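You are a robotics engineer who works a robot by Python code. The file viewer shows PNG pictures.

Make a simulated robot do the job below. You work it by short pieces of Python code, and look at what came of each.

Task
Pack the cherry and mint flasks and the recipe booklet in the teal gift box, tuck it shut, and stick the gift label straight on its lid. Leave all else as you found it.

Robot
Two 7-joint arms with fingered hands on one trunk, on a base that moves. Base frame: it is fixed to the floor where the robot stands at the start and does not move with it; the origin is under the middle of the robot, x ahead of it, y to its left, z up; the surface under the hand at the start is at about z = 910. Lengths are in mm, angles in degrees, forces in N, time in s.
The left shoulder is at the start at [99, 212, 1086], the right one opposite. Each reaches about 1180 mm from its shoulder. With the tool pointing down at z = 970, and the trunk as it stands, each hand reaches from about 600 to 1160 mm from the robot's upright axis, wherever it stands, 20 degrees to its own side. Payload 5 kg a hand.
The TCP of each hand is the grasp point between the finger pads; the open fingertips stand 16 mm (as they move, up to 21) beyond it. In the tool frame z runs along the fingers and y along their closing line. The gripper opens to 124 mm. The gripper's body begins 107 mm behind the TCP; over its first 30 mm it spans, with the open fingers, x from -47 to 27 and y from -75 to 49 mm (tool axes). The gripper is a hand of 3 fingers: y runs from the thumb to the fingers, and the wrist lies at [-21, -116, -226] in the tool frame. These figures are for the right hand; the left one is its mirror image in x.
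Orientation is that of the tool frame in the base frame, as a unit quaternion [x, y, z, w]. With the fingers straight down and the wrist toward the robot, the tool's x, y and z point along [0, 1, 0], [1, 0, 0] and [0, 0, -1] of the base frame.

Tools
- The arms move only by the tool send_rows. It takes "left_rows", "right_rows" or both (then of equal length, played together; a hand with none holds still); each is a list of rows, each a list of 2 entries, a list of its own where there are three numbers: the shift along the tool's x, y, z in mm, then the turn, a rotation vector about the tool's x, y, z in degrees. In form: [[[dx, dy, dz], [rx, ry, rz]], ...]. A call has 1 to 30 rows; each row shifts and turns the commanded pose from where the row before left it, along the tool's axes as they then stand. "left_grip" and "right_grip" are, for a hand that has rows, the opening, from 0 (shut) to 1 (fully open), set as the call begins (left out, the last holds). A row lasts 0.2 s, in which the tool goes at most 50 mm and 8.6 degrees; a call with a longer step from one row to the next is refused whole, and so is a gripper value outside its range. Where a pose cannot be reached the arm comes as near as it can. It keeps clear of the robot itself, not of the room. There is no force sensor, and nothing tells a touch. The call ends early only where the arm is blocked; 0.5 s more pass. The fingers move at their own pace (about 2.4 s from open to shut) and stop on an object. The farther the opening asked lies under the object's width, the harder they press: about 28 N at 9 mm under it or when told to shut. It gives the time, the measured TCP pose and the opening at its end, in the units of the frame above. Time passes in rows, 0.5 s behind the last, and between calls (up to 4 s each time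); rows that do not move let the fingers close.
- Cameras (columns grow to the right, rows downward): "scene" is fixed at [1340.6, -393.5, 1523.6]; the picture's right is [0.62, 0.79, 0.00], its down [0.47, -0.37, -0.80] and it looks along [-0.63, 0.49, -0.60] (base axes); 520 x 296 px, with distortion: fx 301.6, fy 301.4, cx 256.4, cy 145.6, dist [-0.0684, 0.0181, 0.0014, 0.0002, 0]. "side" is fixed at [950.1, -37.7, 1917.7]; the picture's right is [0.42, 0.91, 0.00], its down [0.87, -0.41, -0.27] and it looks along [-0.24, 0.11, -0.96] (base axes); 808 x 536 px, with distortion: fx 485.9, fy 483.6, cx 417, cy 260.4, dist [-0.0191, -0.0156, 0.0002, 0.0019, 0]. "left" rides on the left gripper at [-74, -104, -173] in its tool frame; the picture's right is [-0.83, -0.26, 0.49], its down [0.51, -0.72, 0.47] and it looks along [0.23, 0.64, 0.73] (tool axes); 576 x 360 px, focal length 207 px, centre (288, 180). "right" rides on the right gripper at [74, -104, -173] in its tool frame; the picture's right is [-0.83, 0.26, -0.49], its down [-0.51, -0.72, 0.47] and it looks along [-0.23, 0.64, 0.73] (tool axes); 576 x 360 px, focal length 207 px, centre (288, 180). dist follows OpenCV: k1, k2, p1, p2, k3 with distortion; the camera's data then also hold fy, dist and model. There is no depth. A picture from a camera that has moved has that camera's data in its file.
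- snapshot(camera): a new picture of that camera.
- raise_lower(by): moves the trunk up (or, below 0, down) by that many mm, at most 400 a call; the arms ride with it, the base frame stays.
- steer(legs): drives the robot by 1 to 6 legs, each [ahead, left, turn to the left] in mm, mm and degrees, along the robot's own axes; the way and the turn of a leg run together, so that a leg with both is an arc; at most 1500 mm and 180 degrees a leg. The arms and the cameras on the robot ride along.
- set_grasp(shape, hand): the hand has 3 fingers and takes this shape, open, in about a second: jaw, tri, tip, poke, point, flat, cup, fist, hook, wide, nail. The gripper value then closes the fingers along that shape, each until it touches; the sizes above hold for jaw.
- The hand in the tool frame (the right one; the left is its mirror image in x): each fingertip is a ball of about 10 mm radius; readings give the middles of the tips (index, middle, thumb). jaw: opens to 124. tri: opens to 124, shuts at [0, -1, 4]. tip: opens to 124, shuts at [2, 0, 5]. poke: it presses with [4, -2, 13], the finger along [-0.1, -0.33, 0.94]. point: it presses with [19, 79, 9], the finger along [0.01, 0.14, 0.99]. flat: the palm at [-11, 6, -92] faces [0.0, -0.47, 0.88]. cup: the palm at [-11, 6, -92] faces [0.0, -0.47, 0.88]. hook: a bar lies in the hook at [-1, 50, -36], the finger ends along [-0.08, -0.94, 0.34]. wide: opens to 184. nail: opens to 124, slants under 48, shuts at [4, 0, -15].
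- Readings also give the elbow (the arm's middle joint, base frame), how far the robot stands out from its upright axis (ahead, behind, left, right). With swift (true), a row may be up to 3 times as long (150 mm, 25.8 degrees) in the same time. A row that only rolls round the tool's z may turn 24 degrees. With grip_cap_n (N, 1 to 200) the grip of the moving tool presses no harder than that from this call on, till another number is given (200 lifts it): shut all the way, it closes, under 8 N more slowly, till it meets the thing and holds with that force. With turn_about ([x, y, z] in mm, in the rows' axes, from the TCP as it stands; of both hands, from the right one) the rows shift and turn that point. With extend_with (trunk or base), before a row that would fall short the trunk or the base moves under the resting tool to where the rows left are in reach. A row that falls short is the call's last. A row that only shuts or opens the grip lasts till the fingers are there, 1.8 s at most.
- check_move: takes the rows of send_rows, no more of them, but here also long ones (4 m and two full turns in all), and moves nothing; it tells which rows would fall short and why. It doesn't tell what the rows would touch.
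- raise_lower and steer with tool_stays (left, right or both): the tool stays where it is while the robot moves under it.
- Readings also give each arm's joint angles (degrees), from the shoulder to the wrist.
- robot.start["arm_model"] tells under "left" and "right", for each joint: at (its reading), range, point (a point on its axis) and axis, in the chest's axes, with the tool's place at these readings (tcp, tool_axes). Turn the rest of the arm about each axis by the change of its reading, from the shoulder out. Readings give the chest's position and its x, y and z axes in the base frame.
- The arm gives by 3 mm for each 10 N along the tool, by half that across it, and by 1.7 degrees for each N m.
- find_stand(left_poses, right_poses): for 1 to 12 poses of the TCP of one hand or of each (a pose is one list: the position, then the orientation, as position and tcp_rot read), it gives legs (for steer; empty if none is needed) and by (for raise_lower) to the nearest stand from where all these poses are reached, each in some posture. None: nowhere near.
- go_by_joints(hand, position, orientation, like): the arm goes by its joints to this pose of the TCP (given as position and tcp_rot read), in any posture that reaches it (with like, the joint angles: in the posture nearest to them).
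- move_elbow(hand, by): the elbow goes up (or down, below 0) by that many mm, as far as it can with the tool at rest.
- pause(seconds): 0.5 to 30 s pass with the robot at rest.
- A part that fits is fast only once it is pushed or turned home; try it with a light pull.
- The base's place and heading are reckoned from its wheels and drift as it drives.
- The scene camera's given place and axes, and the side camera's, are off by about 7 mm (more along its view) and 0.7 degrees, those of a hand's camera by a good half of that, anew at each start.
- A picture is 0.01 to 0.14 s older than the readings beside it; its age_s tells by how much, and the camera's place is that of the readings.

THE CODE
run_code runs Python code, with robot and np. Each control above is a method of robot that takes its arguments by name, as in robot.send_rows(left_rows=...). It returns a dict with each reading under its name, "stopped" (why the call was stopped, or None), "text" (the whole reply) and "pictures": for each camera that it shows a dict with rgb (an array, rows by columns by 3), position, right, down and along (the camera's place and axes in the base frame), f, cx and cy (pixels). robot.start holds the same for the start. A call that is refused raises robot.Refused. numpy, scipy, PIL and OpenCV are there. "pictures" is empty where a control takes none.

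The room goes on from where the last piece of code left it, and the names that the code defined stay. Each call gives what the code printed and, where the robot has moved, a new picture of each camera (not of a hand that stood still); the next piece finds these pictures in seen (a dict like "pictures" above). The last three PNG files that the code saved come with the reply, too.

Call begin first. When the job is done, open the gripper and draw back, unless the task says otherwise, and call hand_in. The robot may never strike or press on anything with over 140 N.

Request:
begin()

```text
The code runs in /workdir/runs/start0.
time: 0.0
left_position: [659.1, 282.1, 1179.6]
left_tcp_rot: [0.707, 0.708, 0.0, 0.0]
left_grip_width: 123.6
left_shape: jaw
left_fingertips: [[-9.1, 69.9, 3.9], [15.9, 71.1, 5.2], [-0.3, -72.7, 1.9]]
left_joint angles: [120.2, 52.1, -36.2, 115.1, 73.1, -115.2, 47.1]
left_elbow: [412.2, 575.6, 1082.6]
right_position: [672.3, -169.0, 1103.9]
right_tcp_rot: [0.707, 0.707, 0.0, 0.0]
right_grip_width: 123.9
right_shape: jaw
right_fingertips: [[8.8, 70.8, 4.6], [-15.9, 72.3, 4.7], [0.5, -71.8, 2.1]]
right_joint angles: [115.4, 42.4, -41.7, 120.6, 64.9, -115.2, 57.9]
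right_elbow: [467.0, -514.8, 1043.2]
trunk travel left (down, up): [-275.0, 288.0]
robot x, y, heading: [1.5, -0.9, -0.1]
stands out: [768.0, 297.0, 673.0, 610.0]
chest position: [82.5, -1.3, 1098.8]
chest axes: [[0.8074, 0.0, -0.59], [0.0, 1.0, 0.0], [0.59, 0.0, 0.8074]]
at 0 s; pictures: scene, right, left, side
```

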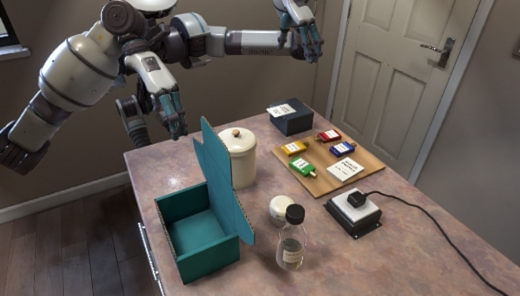

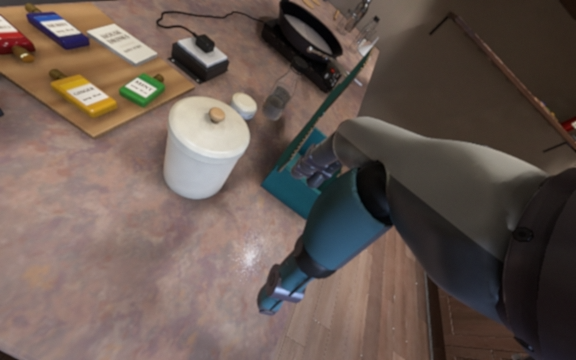

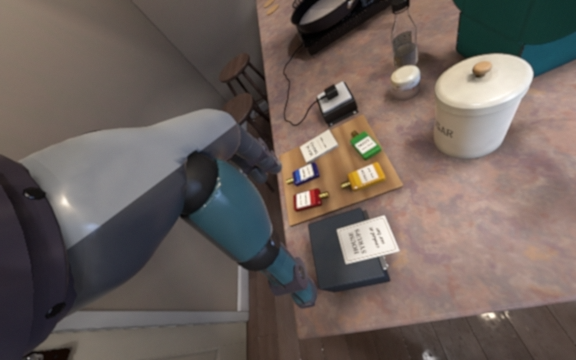

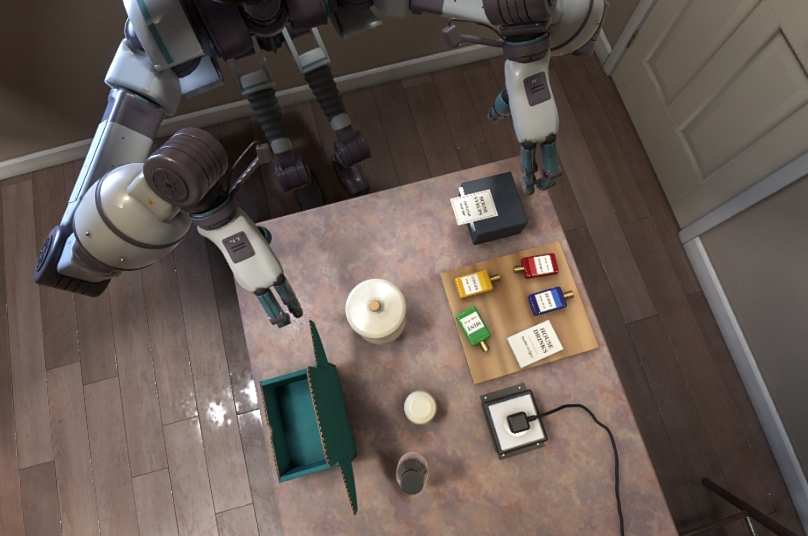

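```python
import numpy as np, cv2
from PIL import Image
S=robot.start
print(S.keys())
for k,p in S['pictures'].items():
    print(k,{kk:(v if kk!='rgb' else v.shape) for kk,v in p.items()})
def crop(p,box,scale,name,grid=False):
    im=p['rgb'] if isinstance(p,dict) else p
    x0,y0,x1,y1=box
    c=im[y0:y1,x0:x1]
    c=cv2.resize(c,None,fx=scale,fy=scale,interpolation=cv2.INTER_CUBIC)
    if grid:
        c=c.copy()
        for x in range((x0//grid+1)*grid,x1,grid):
            X=int((x-x0+0.5)*scale); cv2.line(c,(X,0),(X,8),(255,255,0),1); cv2.putText(c,str(x),(X-12,20),cv2.FONT_HERSHEY_SIMPLEX,0.4,(255,255,0),1)
        for y in range((y0//grid+1)*grid,y1,grid):
            Y=int((y-y0+0.5)*scale); cv2.line(c,(0,Y),(8,Y),(255,255,0),1); cv2.putText(c,str(y),(10,Y+4),cv2.FONT_HERSHEY_SIMPLEX,0.4,(255,255,0),1)
    Image.fromarray(c).save(name)
P=S['pictures']
crop(P['side'],(240,300,460,530),4,'a.png',20)
crop(P['side'],(430,160,620,400),4,'b.png',20)
crop(P['scene'],(130,80,400,296),4,'c.png',20)
print(S['arm_model'])
```

```text
dict_keys(['stopped', 'text', 'time', 'left_position', 'left_tcp_rot', 'left_grip_width', 'left_shape', 'left_fingertips', 'left_joint angles', 'left_elbow', 'right_position', 'right_tcp_rot', 'right_grip_width', 'right_shape', 'right_fingertips', 'right_joint angles', 'right_elbow', 'trunk travel left (down, up)', 'robot x, y, heading', 'stands out', 'chest position', 'chest axes', 'pictures', 'arm_model'])
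scene {'position': array([1340.6, -393.5, 1523.6]), 'right': array([0.6169, 0.7871, 0.    ]), 'down': array([ 0.474 , -0.3715, -0.7983]), 'along': array([-0.6283,  0.4925, -0.6022]), 'f': 301.6, 'cx': 256.4, 'cy': 145.6, 'fy': 301.4, 'dist': array([-0.0684,  0.0181,  0.0014,  0.0002,  0.    ]), 'model': 'radial', 'age_s': 0.042, 'rgb': (296, 520, 3)}
right {'position': array([ 567.9,  -95.2, 1276.1]), 'right': array([ 0.2619, -0.8302,  0.4921]), 'down': array([-0.7225, -0.5068, -0.4704]), 'along': array([ 0.6399, -0.2324, -0.7325]), 'f': 207.4, 'cx': 288.0, 'cy': 180.0, 'age_s': 0.032, 'rgb': (360, 576, 3)}
left {'position': array([ 554.5,  208.2, 1353.9]), 'right': array([-0.2627, -0.8301, -0.4918]), 'down': array([-0.7224,  0.5072, -0.4702]), 'along': array([ 0.6397,  0.2317, -0.733 ]), 'f': 207.4, 'cx': 288.0, 'cy': 180.0, 'age_s': 0.034, 'rgb': (360, 576, 3)}
side {'position': array([ 950.1,  -37.7, 1917.7]), 'right': array([0.421 , 0.9071, 0.    ]), 'down': array([ 0.8739, -0.4056, -0.2678]), 'along': array([-0.243 ,  0.1128, -0.9635]), 'f': 485.9, 'cx': 417.0, 'cy': 260.4, 'fy': 483.6, 'dist': array([-0.0191, -0.0156,  0.0002,  0.0019,  0.    ]), 'model': 'radial', 'age_s': 0.034, 'rgb': (536, 808, 3)}
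{'left': {'at': [120.18, 52.14, -36.16, 115.15, 73.14, -115.17, 47.15], 'range': [[-66.0, 170.0], [-23.0, 147.0], [-147.0, 147.0], [2.0, 144.0], [-164.0, 164.0], [-115.0, 115.0], [-172.0, 172.0]], 'point': [[20.0, 127.9, 0.0], [20.0, 211.7, 0.0], [96.1, 325.0, 44.3], [273.7, 576.4, 181.1], [258.6, 502.8, 306.1], [190.0, 303.6, 520.1], [242.7, 303.6, 504.1]], 'axis': [[0.0, -1.0, 0.0], [-0.5028, 0.0, 0.8644], [-0.5306, -0.7895, -0.3086], [0.8476, -0.4956, -0.1895], [0.2284, 0.6633, -0.7127], [-0.2125, -0.6804, -0.7014], [-0.957, -0.0001, 0.29]], 'slides': [False, False, False, False, False, False, False], 'tcp': [416.5, 282.3, 406.3], 'tool_axes': [[-0.0002, 1.0, -0.0003], [0.8075, 0.0003, 0.5898], [0.5898, -0.0002, -0.8075]]}, 'right': {'at': [115.38, 42.4, -41.68, 120.64, 64.93, -115.17, 57.87], 'range': [[-66.0, 170.0], [-23.0, 147.0], [-147.0, 147.0], [2.0, 144.0], [-164.0, 164.0], [-115.0, 115.0], [-172.0, 172.0]], 'point': [[20.0, -128.0, 0.0], [20.0, -211.7, 0.0], [115.7, -308.5, 45.4], [342.2, -516.7, 182.6], [326.7, -420.3, 290.8], [246.5, -190.2, 466.4], [299.1, -190.2, 450.4]], 'axis': [[0.0, -1.0, 0.0], [0.4287, 0.0, -0.9035], [0.6672, -0.6743, 0.3166], [-0.74, -0.5516, 0.3848], [-0.267, 0.7661, 0.5846], [0.2455, -0.5326, 0.81], [0.957, -0.0002, -0.2901]], 'slides': [False, False, False, False, False, False, False], 'tcp': [473.0, -168.9, 352.6], 'tool_axes': [[0.0004, 1.0, 0.0007], [0.8076, -0.0007, 0.5897], [0.5897, 0.0003, -0.8076]]}}
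at 0 s; pictures: a.png, b.png, c.png
```

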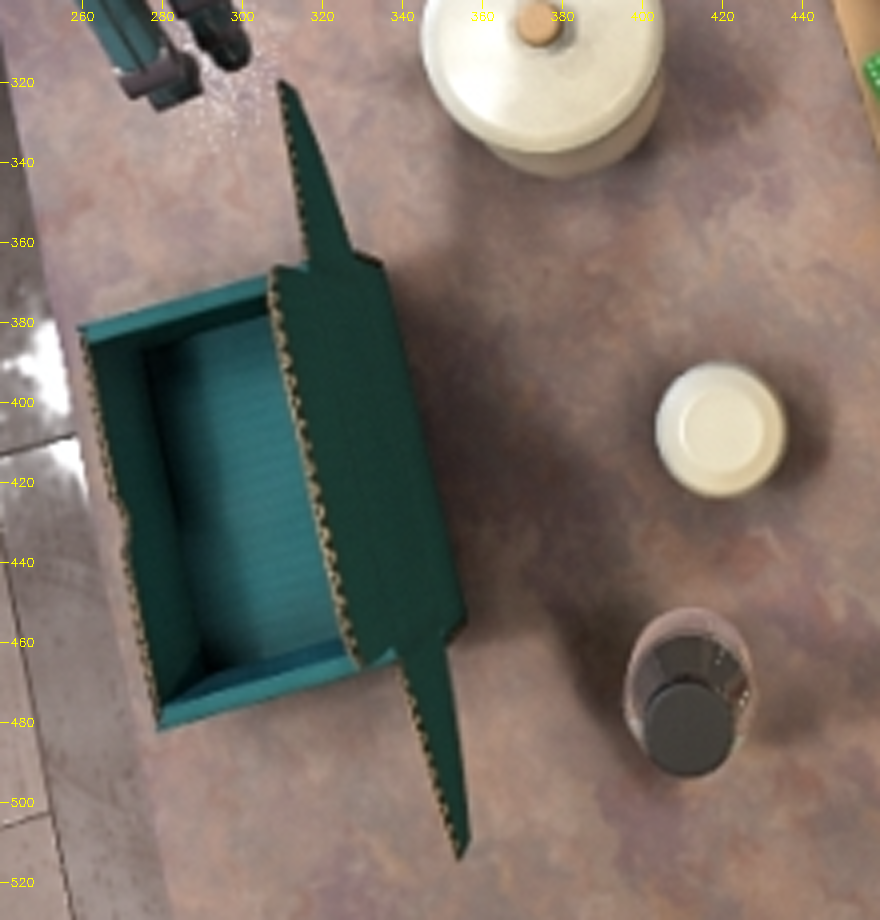

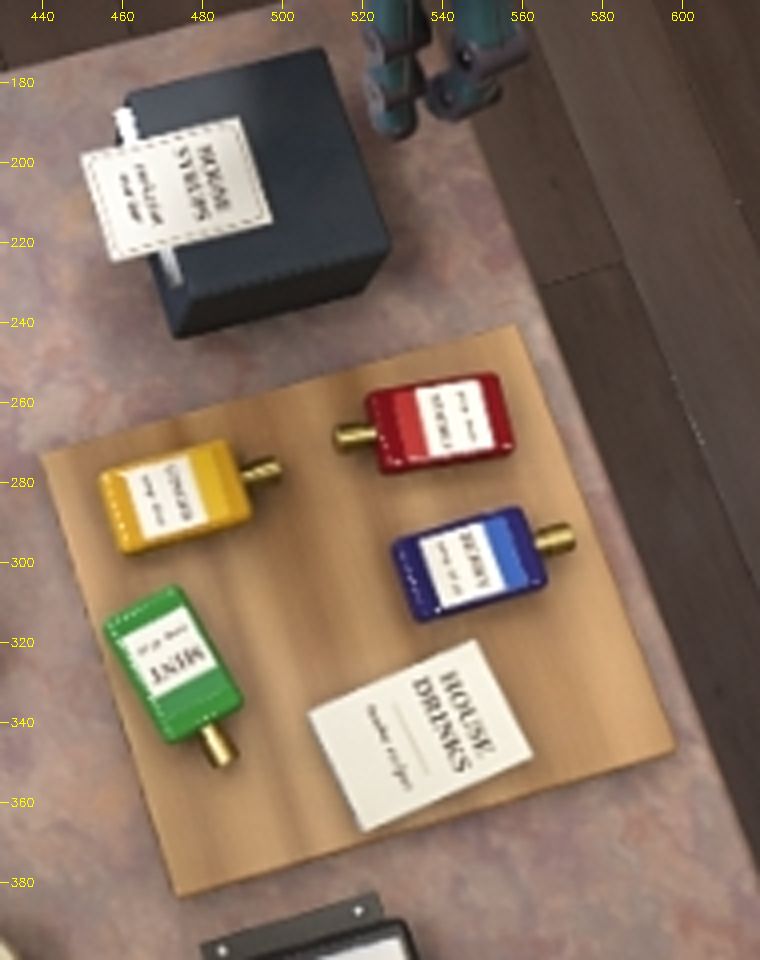

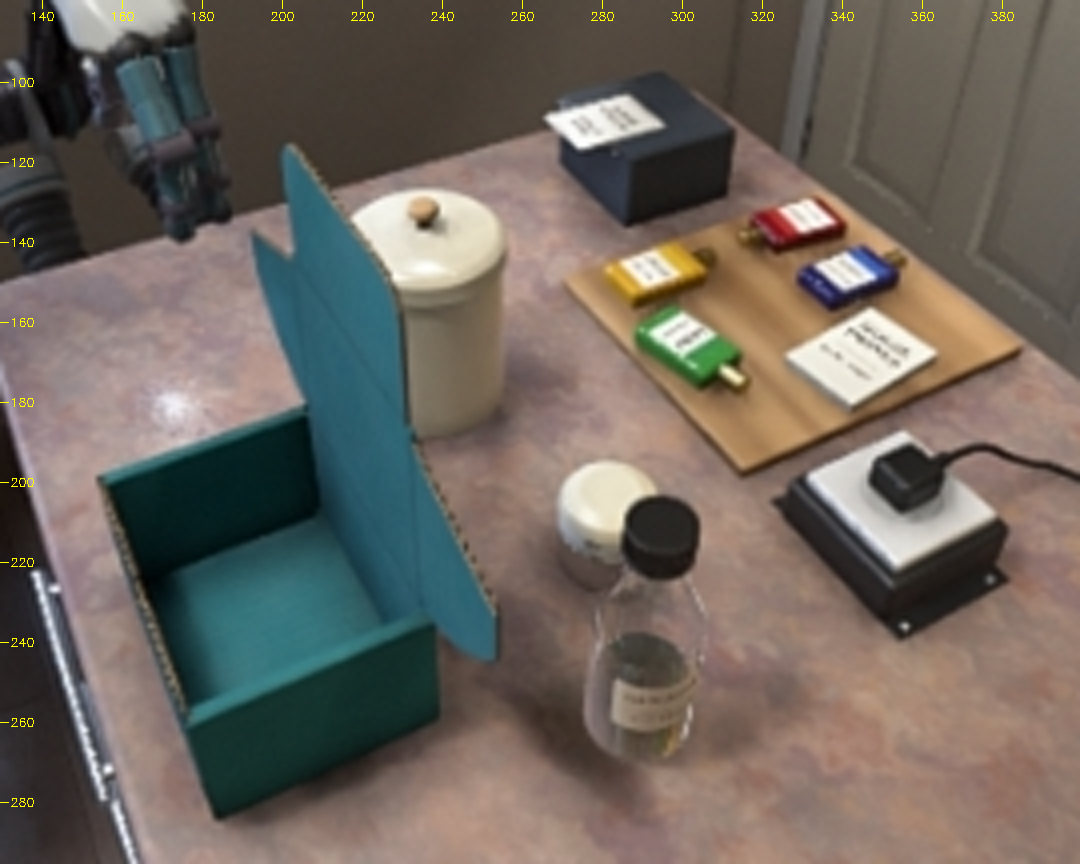

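```python
from scipy.spatial.transform import Rotation as Rot
np.set_printoptions(precision=1,suppress=True,linewidth=160)
def Kd(p):
    K=np.array([[p['f'],0,p['cx']],[0,p.get('fy',p['f']),p['cy']],[0,0,1.]])
    return K,np.array(p.get('dist',np.zeros(5)),float)
def Rc(p): return np.array([p['right'],p['down'],p['along']])
def ray(p,u,v):
    K,d=Kd(p)
    n=cv2.undistortPoints(np.array([[[u,v]]],float),K,d)[0,0]
    r=Rc(p).T@np.array([n[0],n[1],1.]); return np.array(p['position'],float),r/np.linalg.norm(r)
def proj(p,X):
    X=np.atleast_2d(np.array(X,float)); K,d=Kd(p)
    c=(X-p['position'])@Rc(p).T
    uv,_=cv2.projectPoints(c.reshape(-1,1,3),np.zeros(3),np.zeros(3),K,d)
    return uv[:,0,:]
def onz(p,u,v,z):
    o,r=ray(p,u,v); return o+r*(z-o[2])/r[2]
def tri(*obs):
    A=np.zeros((3,3));b=np.zeros(3)
    for p,u,v in obs:
        o,r=ray(p,u,v); M=np.eye(3)-np.outer(r,r);A+=M;b+=M@o
    X=np.linalg.solve(A,b)
    return X,[np.round(proj(p,X)[0]-[u,v],1) for p,u,v in obs]
def px(box,s,X,Y): return (box[0]+X/s-0.5,box[1]+Y/s-0.5)
A=lambda X,Y:(P['side'],)+px((240,300),4,X,Y)
B=lambda X,Y:(P['side'],)+px((430,160),4,X,Y)
C=lambda X,Y:(P['scene'],)+px((130,80),4,X,Y)
for n,o in dict(frontnear=(A(80,328),C(99,479)),frontfar=(A(158,729),C(190,722)),tucknear=(A(272,268),C(289,145)),tuckfar=(A(360,667),C(400,290)),
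  dustnear=(A(281,82),C(252,232)),dustfar=(A(461,857),C(497,605)),board1=(B(40,455),C(565,281)),board2=(B(177,897),C(742,472)),board3=(B(676,747),C(1022,348)),
  book1=(B(308,712),C(787,356)),book2=(B(364,831),C(851,405)),book3=(B(534,755),C(938,354)),book4=(B(474,640),C(870,308)),
  lab1=(B(81,156),C(544,118)),lab2=(B(113,261),C(579,150)),lab3=(B(273,222),C(665,125)),lab4=(B(239,117),C(627,94)),knob=(A(539,22),C(423,209)),cap=(A(688,730),C(661,520)),
  mintcap=(B(224,760),C(742,382)),cherrycap=(B(335,438),C(740,237)),blk=(B(390,245),C(735,130)),blk2=(B(322,47),C(660,71))).items():
    print(n,*tri(*o))
```

```text
frontnear [ 809.8 -287.1 1002.1] [array([2.3, 0.2]), array([-1.8, -0.2])]
frontfar [ 985.6 -316.3  999.7] [array([2.5, 0.2]), array([-2.3, -0.2])]
tucknear [ 851.3 -159.8 1202.2] [array([4.1, 0.6]), array([-2.9, -0.4])]
tuckfar [ 989.2 -182.9 1203.8] [array([3.5, 0.7]), array([-2.9, -0.3])]
dustnear [ 763.9 -148.  1092.9] [array([2.7, 0.4]), array([-1.9, -0.3])]
dustfar [1075.8 -198.  1089.7] [array([3. , 0.9]), array([-2.8, -0.2])]
board1 [750.4 117.1 919.5] [array([4.1, 1.3]), array([-2.8, -0.2])]
board2 [984.5  79.6 914.3] [array([3.7, 1.5]), array([-2.9, -0.2])]
board3 [1028.1  346.6  912.3] [array([4.9, 2.3]), array([-3.5, -0. ])]
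book1 [931.5 180.1 928.6] [array([4.4, 1.8]), array([-3.2, -0.1])]
book2 [995.5 177.4 927.7] [array([4.1, 1.8]), array([-3.1, -0.1])]
book3 [999.4 273.8 926.1] [array([4.5, 2.1]), array([-3.3, -0.1])]
book4 [934.8 273.7 929.7] [array([4.3, 1.8]), array([-3. , -0.1])]
lab1 [629.8 193.8 990.2] [array([3.9, 1.1]), array([-2.3, -0.2])]
lab2 [688.3 183.6 989.4] [array([4. , 1.2]), array([-2.5, -0.2])]
lab3 [704.8 266.7 991.2] [array([4.4, 1.4]), array([-2.7, -0.1])]
lab4 [645.9 276.8 992.6] [array([4.1, 1.3]), array([-2.4, -0.1])]
knob [ 784.   -36.5 1073.7] [array([3.6, 0.9]), array([-2.4, -0.3])]
cap [1074.6  -98.8 1073.8] [array([3.8, 1.5]), array([-3.4, -0.2])]
mintcap [934.3 129.2 933.4] [array([3.9, 1.6]), array([-2.9, -0.1])]
cherrycap [810.4 258.  934.8] [array([4.1, 1.5]), array([-2.7, -0.1])]
blk [739.6 317.8 983.7] [array([4.7, 1.6]), array([-2.9, -0.1])]
blk2 [627.6 335.7 989.1] [array([4.1, 1.3]), array([-2.4, -0.1])]
at 0 s; pictures: none, as the robot has not moved
```

```python
R0=np.array([[0,1,0],[1,0,0],[0,0,-1.]])
def rot(ax,deg):
    ax=np.array({'x':[1,0,0],'y':[0,1,0],'z':[0,0,1]}[ax] if isinstance(ax,str) else ax,float)
    return Rot.from_rotvec(ax/np.linalg.norm(ax)*np.radians(deg)).as_matrix()
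ST=dict(S)
CMD={}
def meas(h): return np.array(ST[h+'_position'],float),Rot.from_quat(ST[h+'_tcp_rot']).as_matrix()
def sync(h=None):
    for k in ([h] if h else ['left','right']): CMD[k]=meas(k)
sync()
def upd(r):
    for k,v in r.items():
        if k!='pictures': ST[k]=v
    if r.get('stopped'): print('STOPPED:',r['stopped'])
    return r
def interp(p0,Ra,p1,Rb,n):
    rv=Rot.from_matrix(Ra.T@Rb).as_rotvec()
    return [(p0+(p1-p0)*i/n,Ra@Rot.from_rotvec(rv*i/n).as_matrix()) for i in range(1,n+1)]
def nsteps(p0,Ra,p1,Rb,step,astep):
    return max(1,int(np.ceil(max(np.linalg.norm(p1-p0)/step,np.degrees(Rot.from_matrix(Ra.T@Rb).magnitude())/astep)-1e-9)))
def torows(p,R,poses):
    rows=[]
    for q,Q in poses:
        rows.append([(R.T@(q-p)).tolist(),np.degrees(Rot.from_matrix(R.T@Q).as_rotvec()).tolist()]); p,R=q,Q
    return rows
def path(h,wps,step=35,astep=7):
    p,R=CMD[h]; out=[]
    for q,Q in wps:
        q=p if q is None else np.array(q,float); Q=R if Q is None else Q
        out+=interp(p,R,q,Q,nsteps(p,R,q,Q,step,astep)); p,R=q,Q
    return out
def play(poses,grip=None,quiet=False,**kw):
    # poses: dict hand-> list of poses
    n=max(len(v) for v in poses.values())
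    poses={h:v+[v[-1]]*(n-len(v)) for h,v in poses.items()}
    for i in range(0,n,30):
        a=dict(kw)
        for h,v in poses.items():
            a[h+'_rows']=torows(*CMD[h],v[i:i+30])
            if grip and h in grip and i==0: a[h+'_grip']=grip[h]
        r=upd(robot.send_rows(**a))
        for h,v in poses.items(): CMD[h]=v[i:i+30][-1]
        if r.get('stopped'):
            print(r['text'][:600]); 
            for h in poses: sync(h)
            break
    if not quiet:
        for h in poses: rep(h)
    return r
def rep(h):
    p,R=meas(h); q,Q=CMD[h]
    print(h,'t',ST['time'],'pos',p,'err',p-q,'aerr',np.degrees(Rot.from_matrix(R@Q.T).as_rotvec()),'w',ST[h+'_grip_width'],'J',ST[h+'_joint angles'],'elb',ST[h+'_elbow'])
def mv(h,p=None,R=None,step=35,astep=7,grip=None,**kw):
    return play({h:path(h,[(p,R)],step,astep)},grip=None if grip is None else {h:grip},**kw)
def mvs(h,wps,step=35,astep=7,grip=None,**kw):
    return play({h:path(h,wps,step,astep)},grip=None if grip is None else {h:grip},**kw)
def rel(h,d,**kw): return mv(h,CMD[h][0]+np.array(d,float),**kw)
def grip(h,g,n=1,**kw): return play({h:[CMD[h]]*n},grip={h:g},**kw)
def chk(h,wps):
    p,R=CMD[h]; ps=[]
    for q,Q in wps:
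        q=np.array(q,float); ps.append((q,Q))
    r=robot.check_move(**{h+'_rows':torows(p,R,ps)}); print(r['text']); return r
PICS=[]
def snap(cam):
    r=robot.snapshot(camera=cam); p=r['pictures'][cam]; p['cam']=cam; PICS.append(p); return p
for k,p in P.items(): p['cam']=k; PICS.append(p)
r=mv('left',[800,300,1130],R0)
print(r['text']); print(r['pictures'].keys())
p=snap('left')
crop(p,(0,0,576,360),2,'a.png')
```

```text
left t 1.5 pos [ 801.   300.8 1129.7] err [ 1.   0.8 -0.3] aerr [-0.1  0.4  0.1] w 123.6 J [125.6, 51.2, -53.7, 98.3, 68.4, -98.1, 38.2] elb [421.7, 566.1, 1100.0]
time: 1.5
left_position: [801.0, 300.8, 1129.7]
left_tcp_rot: [0.707, 0.708, -0.003, -0.002]
left_grip_width: 123.6
left_shape: jaw
left_fingertips: [[-9.1, 69.9, 3.9], [16.2, 71.9, 5.5], [-0.3, -72.7, 1.9]]
left_joint angles: [125.6, 51.2, -53.7, 98.3, 68.4, -98.1, 38.2]
left_elbow: [421.7, 566.1, 1100.0]
right_position: [673.4, -169.2, 1103.3]
right_tcp_rot: [0.707, 0.707, 0.0, 0.0]
right_grip_width: 123.8
right_shape: jaw
right_fingertips: [[8.8, 70.8, 4.6], [-15.9, 72.3, 4.7], [0.5, -71.8, 2.1]]
right_joint angles: [116.0, 42.2, -41.5, 120.4, 65.2, -115.6, 57.9]
right_elbow: [467.8, -516.6, 1041.8]
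left joints allow a turn about the tool's z of: [130.0, -110.0]
trunk travel left (down, up): [-275.0, 288.0]
robot x, y, heading: [1.6, -0.9, -0.1]
stands out: [897.0, 297.0, 662.0, 609.0]
chest position: [84.3, -0.1, 1094.2]
chest axes: [[0.8049, 0.0001, -0.5934], [-0.0001, 1.0, 0.0], [0.5934, 0.0, 0.8049]]
dict_keys([])
at 2 s; pictures: scene, left, side, a.png
```

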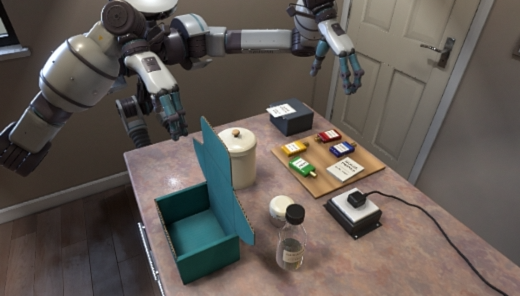

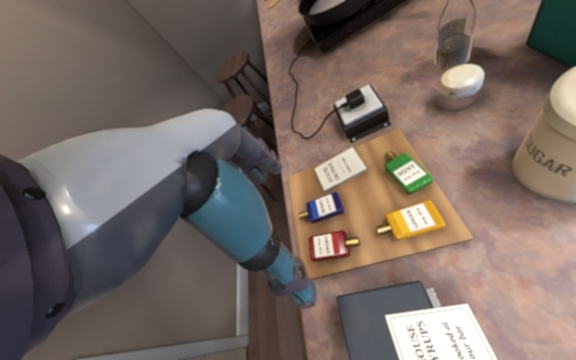

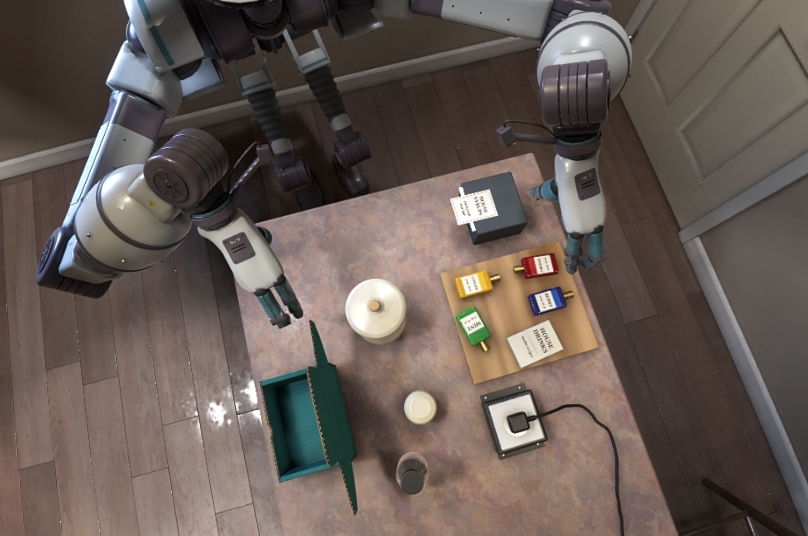

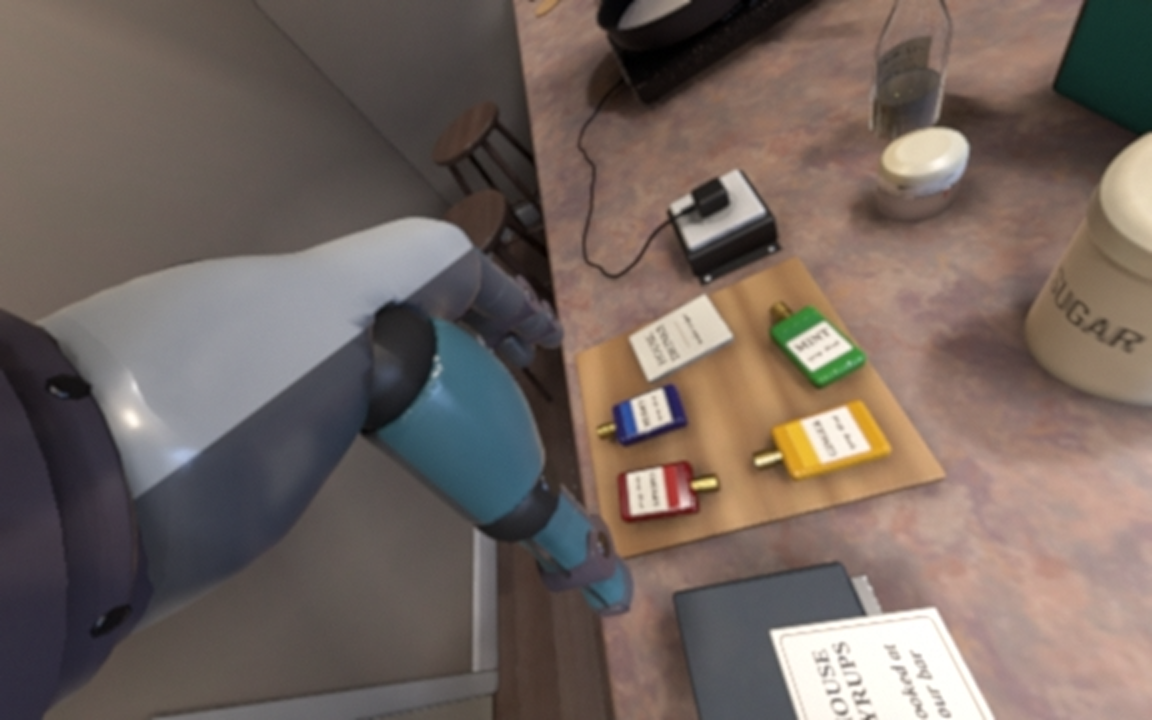

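```python
def sheet(ps,name,scale=1,cols=2):
    ims=[cv2.resize(p['rgb'],None,fx=scale,fy=scale,interpolation=cv2.INTER_CUBIC) for p in ps]
    while len(ims)%cols: ims.append(np.zeros_like(ims[0]))
    Image.fromarray(np.vstack([np.hstack(ims[i:i+cols]) for i in range(0,len(ims),cols)])).save(name)
L=[]
for pos,R in [([900,350,1060],R0),([900,260,1080],rot('z',-40)@R0),([900,220,1100],rot('z',35)@R0),([820,230,1120],rot('z',-75)@R0),([850,300,1120],rot('y',25)@rot('z',-20)@R0)]:
    r=robot.check_move(left_rows=torows(*CMD['left'],[(np.array(pos,float),R)])); print(r['text'][:200])
    if 'short' in r['text'] and 'no row' not in r['text'].lower(): pass
    break
print(r.keys())
```

```text
every row is in reach
left fingertips at the last pose, as now bent (base frame): [[971.0, 341.0, 1057.0], [972.0, 366.0, 1056.0], [828.0, 350.0, 1059.0]]
dict_keys(['stopped', 'text', 'every row is in reach', 'left fingertips at the last pose, as now bent (base frame)', 'pictures'])
at 2 s; pictures: scene, side
```

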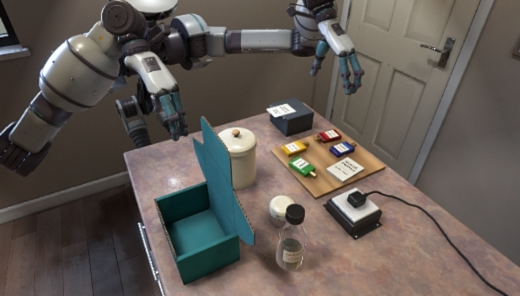

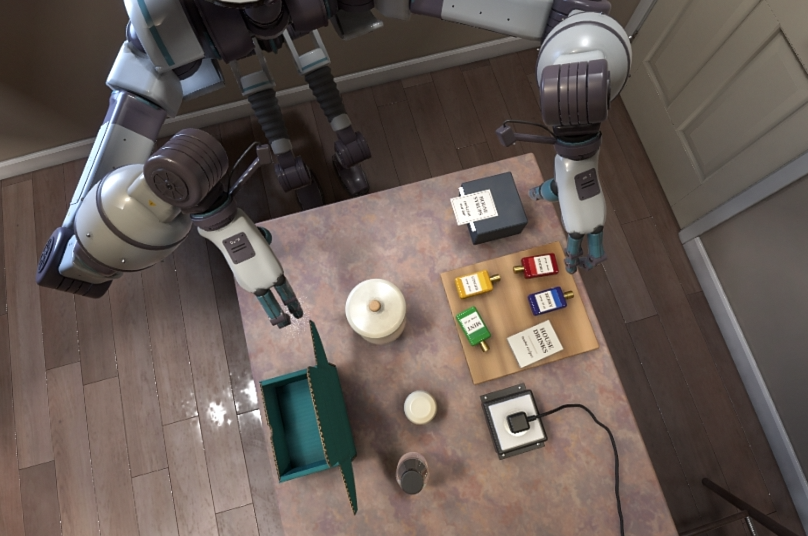

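```python
def reach(h,wps):
    r=robot.check_move(**{h+'_rows':torows(*CMD[h],[(np.array(q,float),Q) for q,Q in wps])})
    ok='every row is in reach' in r['text']
    if not ok: print(r['text'])
    return ok
L=[]
for pos,R in [([900,350,1060],R0),([900,260,1080],rot('z',-40)@R0),([900,220,1100],rot('z',30)@R0),([820,230,1120],rot('z',-75)@R0),([850,300,1120],rot('y',-20)@rot('z',-20)@R0)]:
    if reach('left',[(pos,R)]):
        mv('left',pos,R); robot.pause(seconds=0.5); L.append(snap('left'))
sheet(L,'a.png')
```

```text
left t 2.8 pos [ 899.3  349.  1060.2] err [-0.7 -1.   0.2] aerr [-0.2  0.2  0.1] w 123.6 J [121.2, 48.5, -56.0, 84.3, 63.9, -87.5, 28.2] elb [441.7, 552.2, 1073.3]
left t 5.1 pos [ 899.1  259.2 1079.6] err [-0.9 -0.8 -0.4] aerr [ 0.1  0.  -0.2] w 123.6 J [122.3, 41.4, -53.2, 75.6, 83.4, -85.6, -9.2] elb [478.0, 506.9, 1081.8]
left t 8.1 pos [ 899.6  221.9 1102.9] err [-0.4  1.9  2.9] aerr [-0.1 -0.1 -0. ] w 123.6 J [128.4, 34.4, -62.4, 84.2, 50.6, -106.9, 64.5] elb [510.4, 458.4, 1118.8]
left t 12.0 pos [ 819.3  230.7 1118.4] err [-0.7  0.7 -1.6] aerr [-0.2 -0.1 -0.1] w 123.6 J [123.1, 39.8, -47.9, 76.1, 100.9, -98.4, -34.5] elb [483.5, 496.5, 1081.6]
left t 14.7 pos [ 848.6  299.6 1120.3] err [-1.4 -0.4  0.3] aerr [-0.1 -0.   0. ] w 123.6 J [115.0, 55.6, -47.5, 102.4, 64.8, -73.2, 17.9] elb [391.3, 590.1, 1052.0]
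at 15 s; pictures: scene, left, side, a.png
```

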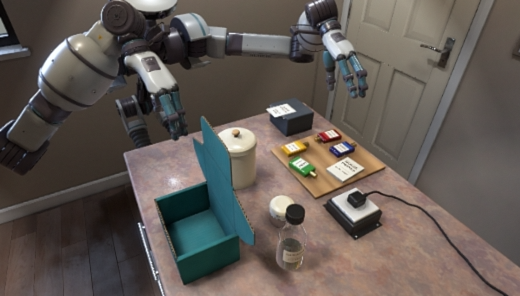

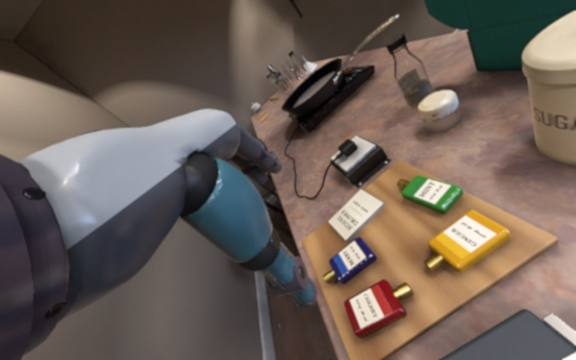

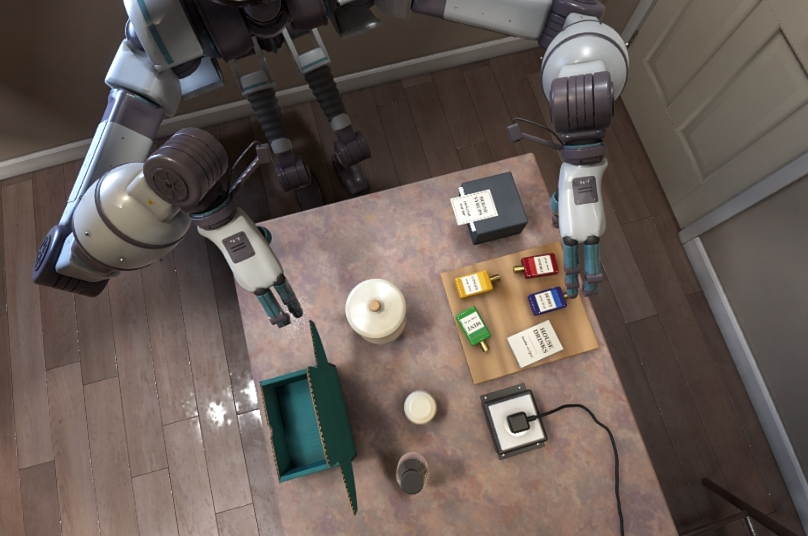

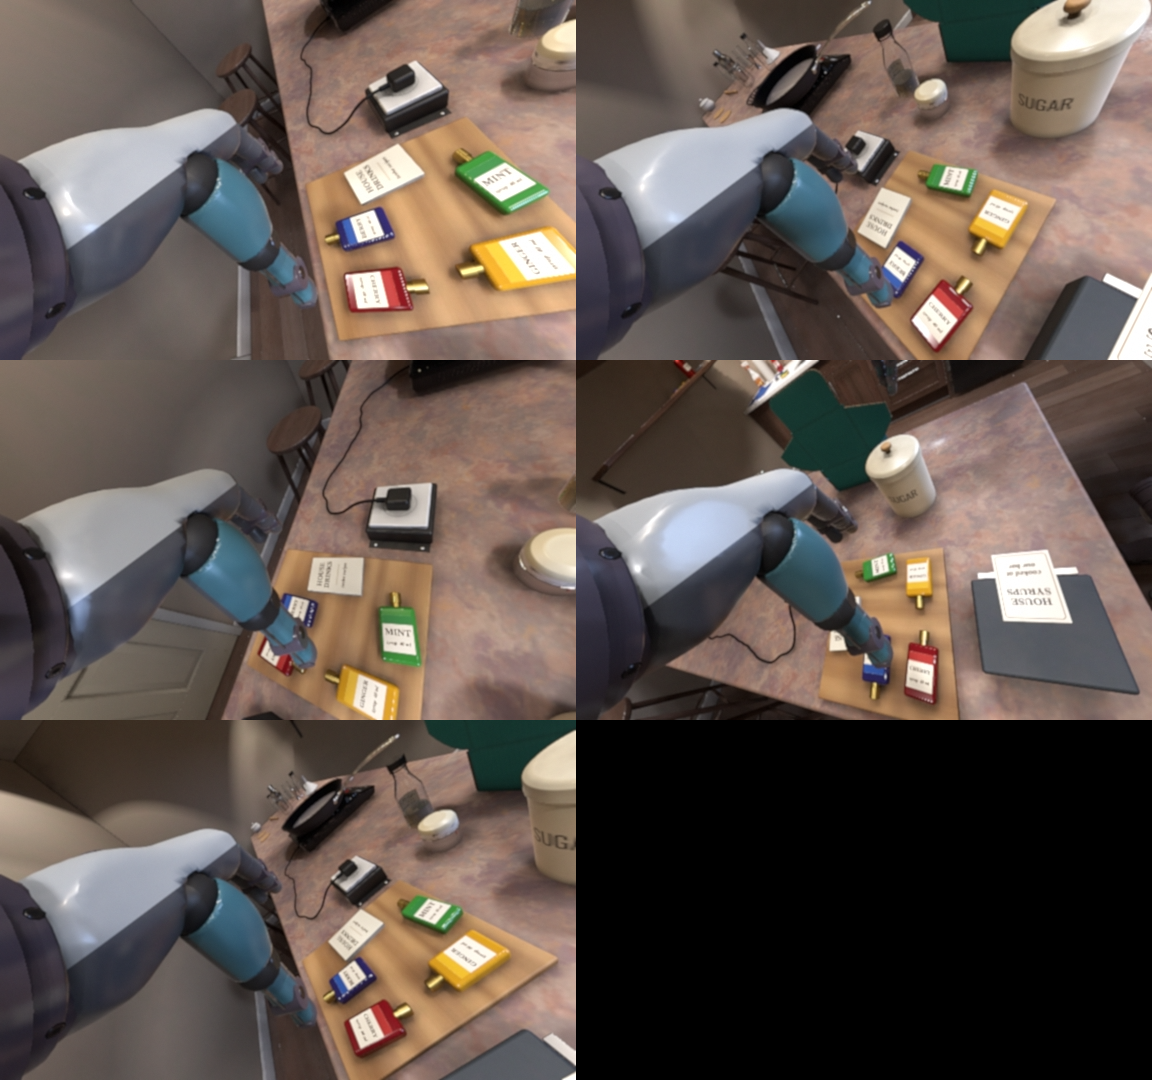

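```python
mv('left',[720,480,1150],R0)
mv('right',[672,-169,1200],R0)
Rr=[]
for pos,R in [([760,60,1170],R0),([830,110,1120],rot('z',50)@R0),([850,110,1090],rot('z',0)@R0),([720,60,1170],rot('z',20)@R0)]:
    if reach('right',[(pos,R)]):
        mv('right',pos,R); robot.pause(seconds=0.5); Rr.append(snap('right'))
sheet(Rr,'a.png')
```

```text
left t 17.0 pos [ 720.   481.  1152.8] err [0.  1.  2.8] aerr [-0.2 -0.2 -0. ] w 123.6 J [121.1, 68.9, -45.2, 99.2, 76.9, -96.4, 24.1] elb [296.7, 646.0, 1090.8]
right t 18.7 pos [ 670.8 -169.1 1199.9] err [-1.2 -0.1 -0.1] aerr [0. 0. 0.] w 123.8 J [136.6, 46.0, -56.7, 112.9, 77.8, -109.0, 59.6] elb [442.7, -532.1, 1169.3]
right t 21.4 pos [ 759.4   61.4 1170.6] err [-0.6  1.4  0.6] aerr [0. 0. 0.] w 123.9 J [143.9, 21.8, -74.8, 94.9, 72.9, -99.0, 69.4] elb [527.9, -357.1, 1236.2]
right t 24.6 pos [ 831.1  111.  1119.7] err [ 1.1  1.  -0.3] aerr [ 0.2 -0.1 -0.1] w 123.9 J [133.9, 18.9, -69.4, 79.7, 85.5, -77.5, 12.2] elb [551.9, -333.8, 1163.4]
right t 27.0 pos [ 852.4  110.3 1087.9] err [ 2.4  0.3 -2.1] aerr [ 0.2  0.1 -0.2] w 123.9 J [137.6, 14.7, -78.5, 82.5, 65.3, -90.9, 65.3] elb [559.5, -300.4, 1191.8]
right t 29.0 pos [ 720.    59.9 1169.1] err [ 0.  -0.1 -0.9] aerr [-0.  -0.3 -0.2] w 123.9 J [141.1, 26.3, -70.2, 101.4, 77.6, -92.2, 54.5] elb [526.8, -394.4, 1219.3]
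at 29 s; pictures: scene, right, left, side, a.png
```

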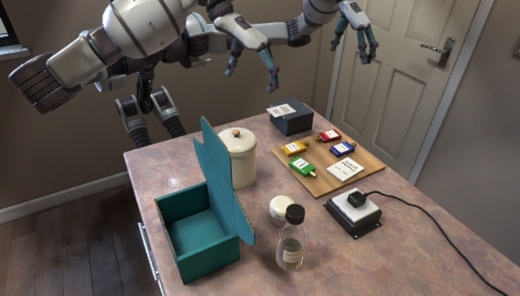

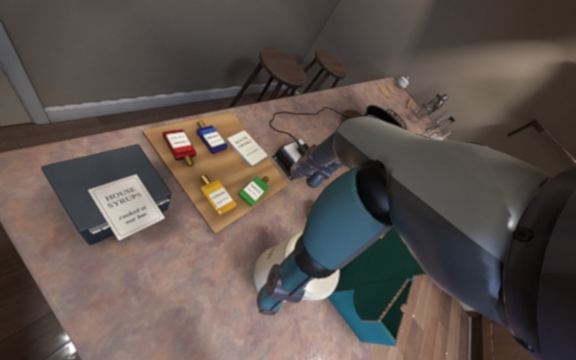

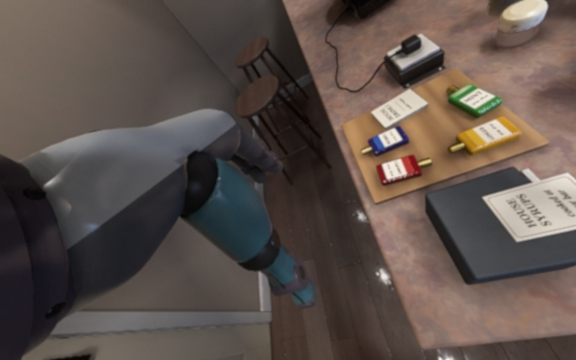

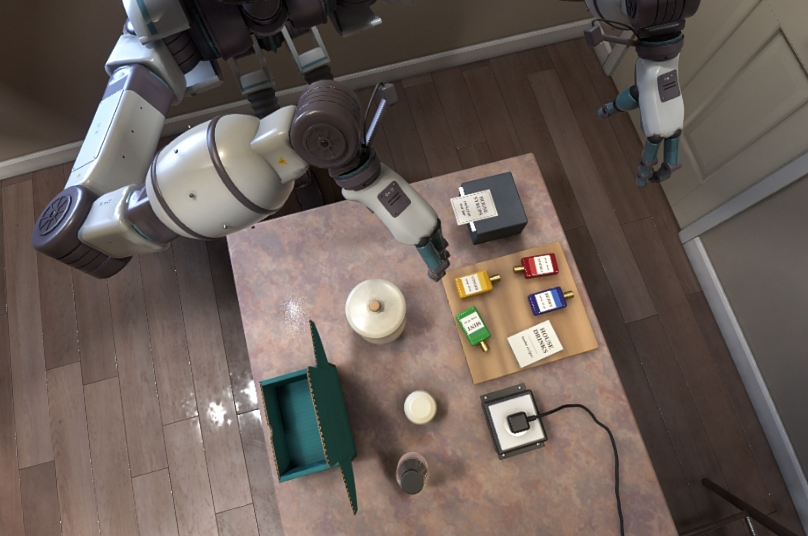

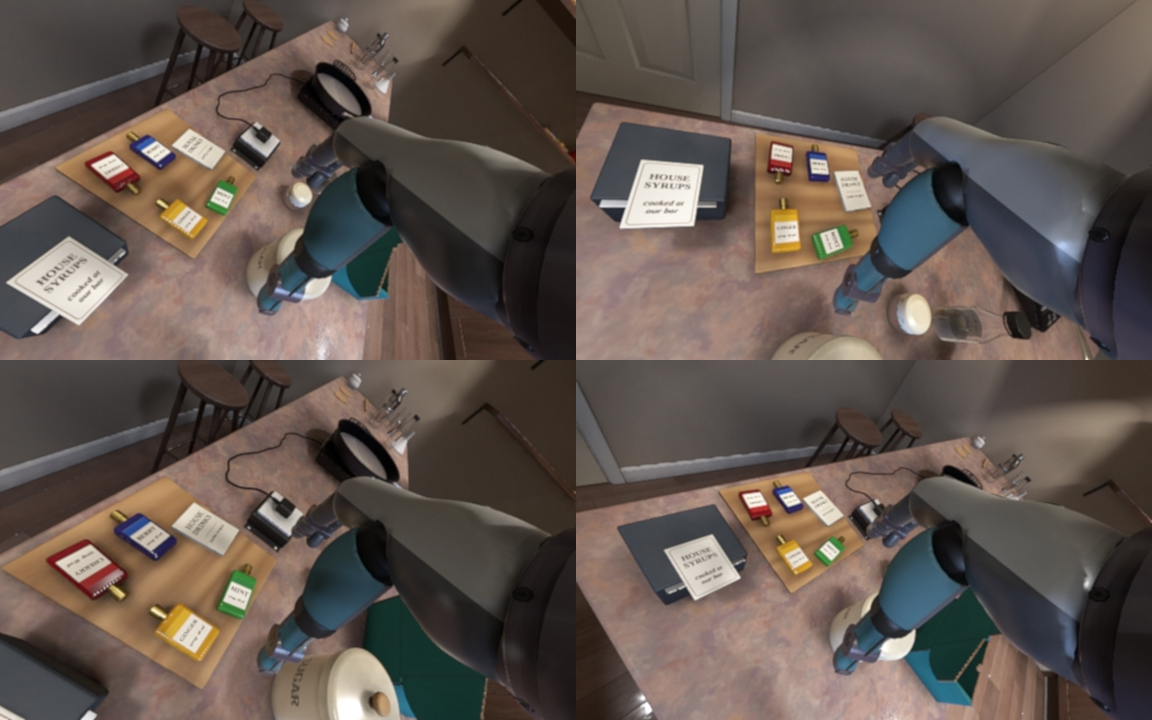

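```python
mv('right',[660,-150,1230],R0)
mv('right',[700,-400,1200],R0)
RB=[]
for pos,R in [([800,-430,1100],R0),([950,-420,1080],rot('z',45)@R0),([1050,-370,1100],rot('z',80)@R0),([900,-460,1080],rot('z',20)@R0)]:
    if reach('right',[(pos,R)]):
        mv('right',pos,R); robot.pause(seconds=0.5); RB.append(snap('right'))
sheet(RB,'a.png',1.5)
```

```text
right t 31.4 pos [ 661.4 -146.9 1229.4] err [ 1.4  3.1 -0.6] aerr [-0.2 -0.2  0.2] w 123.9 J [147.1, 45.8, -66.2, 111.2, 83.6, -105.1, 62.0] elb [428.7, -529.7, 1227.4]
right t 33.7 pos [ 700.3 -400.5 1199.2] err [ 0.3 -0.5 -0.8] aerr [ 0.1  0.1 -0.2] w 123.9 J [142.1, 66.8, -65.3, 103.0, 83.1, -96.7, 34.1] elb [307.8, -640.1, 1157.4]
right t 35.7 pos [ 799.7 -430.4 1096.5] err [-0.3 -0.4 -3.5] aerr [ 0.1  0.1 -0.2] w 123.9 J [132.4, 64.6, -68.6, 94.8, 76.7, -84.4, 28.6] elb [333.9, -631.1, 1122.7]
right t 38.2 pos [ 949.4 -421.  1078.1] err [-0.6 -1.  -1.9] aerr [0.  0.  0.2] w 123.9 J [131.8, 42.1, -65.0, 48.2, 96.8, -84.9, -37.7] elb [470.4, -509.6, 1133.7]
right hand would fall short: row 1 (row 1: the arm is stretched; short by 73.0 mm and 22.0 degrees; no clear posture reaches the last pose from here; it does with the base 200.0 mm ahead and 0.0 to the left; with extend_with the robot looks for a place from which the rows are in reach)
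right fingertips at the last pose, as now bent (base frame): [[1054.0, -299.0, 1095.0], [1079.0, -303.0, 1094.0], [1038.0, -442.0, 1097.0]]
right t 40.7 pos [ 900.4 -462.9 1080.6] err [ 0.4 -2.9  0.6] aerr [0.2 0.  0. ] w 123.9 J [130.7, 54.8, -67.6, 69.7, 87.0, -78.4, -5.8] elb [399.7, -582.9, 1121.5]
at 41 s; pictures: scene, right, side, a.png
```

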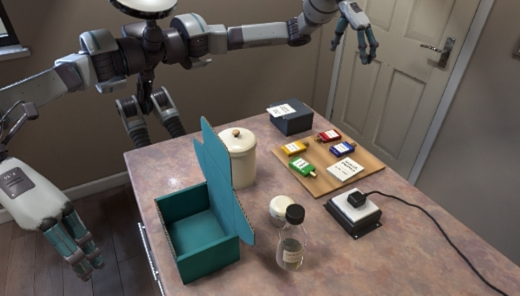

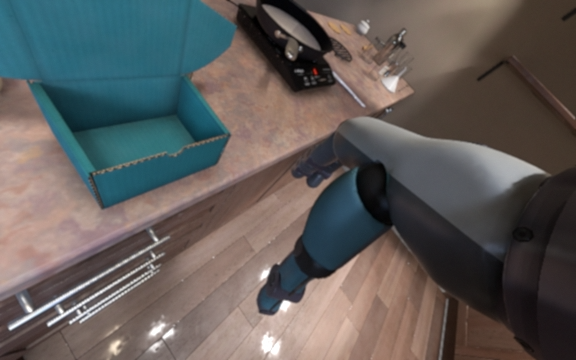

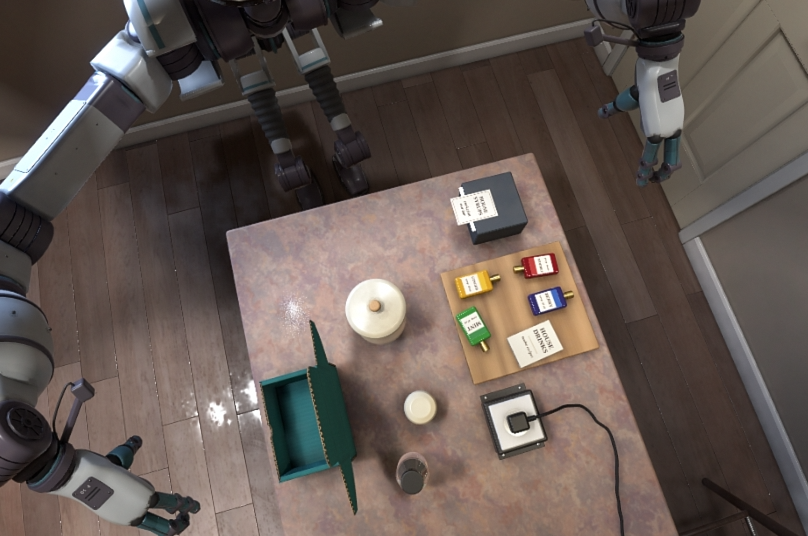

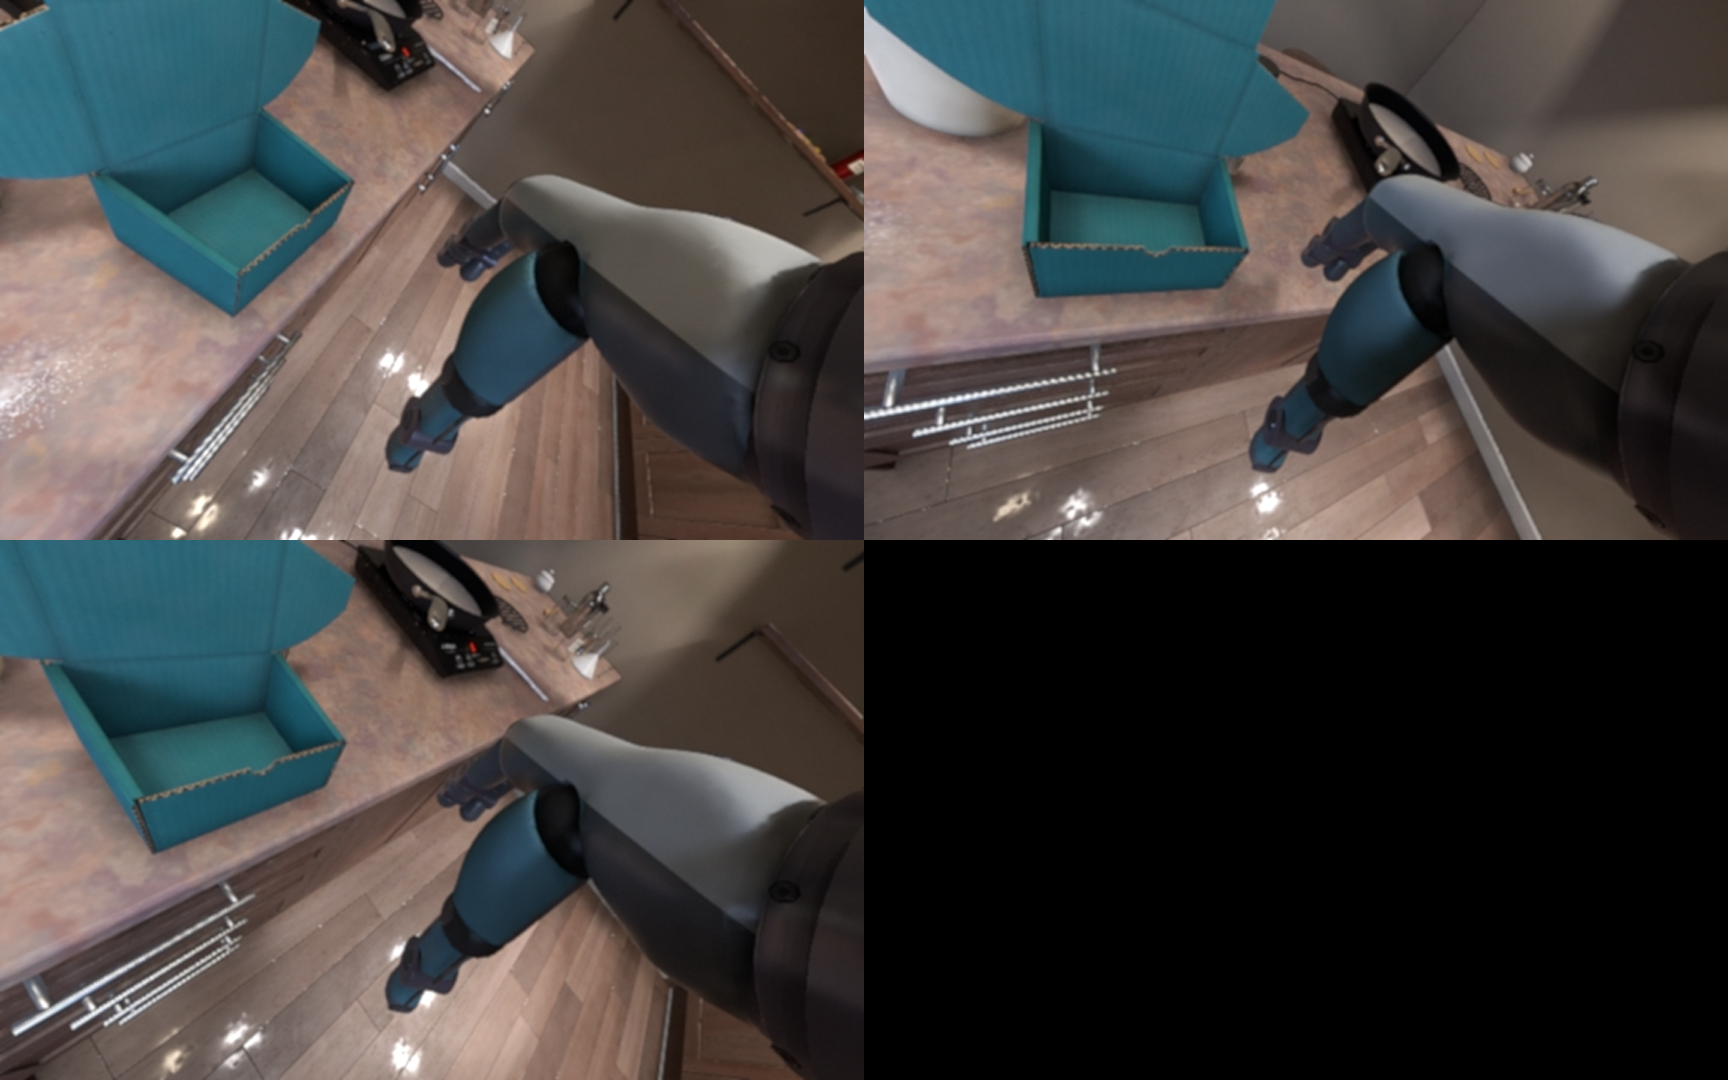

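```python
for pos,R in [([900,-470,1200],rot('z',35)@R0),([800,-420,1230],rot('z',10)@R0),([740,-330,1250],rot('z',-25)@R0)]:
    if reach('right',[(pos,R)]):
        mv('right',pos,R); robot.pause(seconds=0.5); RB.append(snap('right'))
sheet(RB[3:],'a.png',1.5)
```

```text
right t 43.4 pos [ 901.  -471.9 1198.3] err [ 1.  -1.9 -1.7] aerr [0.1 0.1 0.1] w 123.9 J [141.2, 45.3, -64.6, 49.3, 92.7, -91.7, -27.7] elb [441.3, -529.3, 1189.0]
right t 45.2 pos [ 799.  -421.  1229.7] err [-1.  -1.  -0.3] aerr [-0.1 -0.2 -0.2] w 123.9 J [143.5, 57.5, -67.5, 82.4, 84.3, -92.1, 14.9] elb [367.9, -598.5, 1180.5]
right t 47.1 pos [ 740.  -331.3 1249.2] err [ 0.  -1.3 -0.8] aerr [-0.3 -0.3 -0.3] w 123.9 J [151.3, 52.8, -73.0, 97.3, 73.5, -109.8, 60.8] elb [383.4, -571.1, 1218.6]
at 48 s; pictures: scene, right, side, a.png
```

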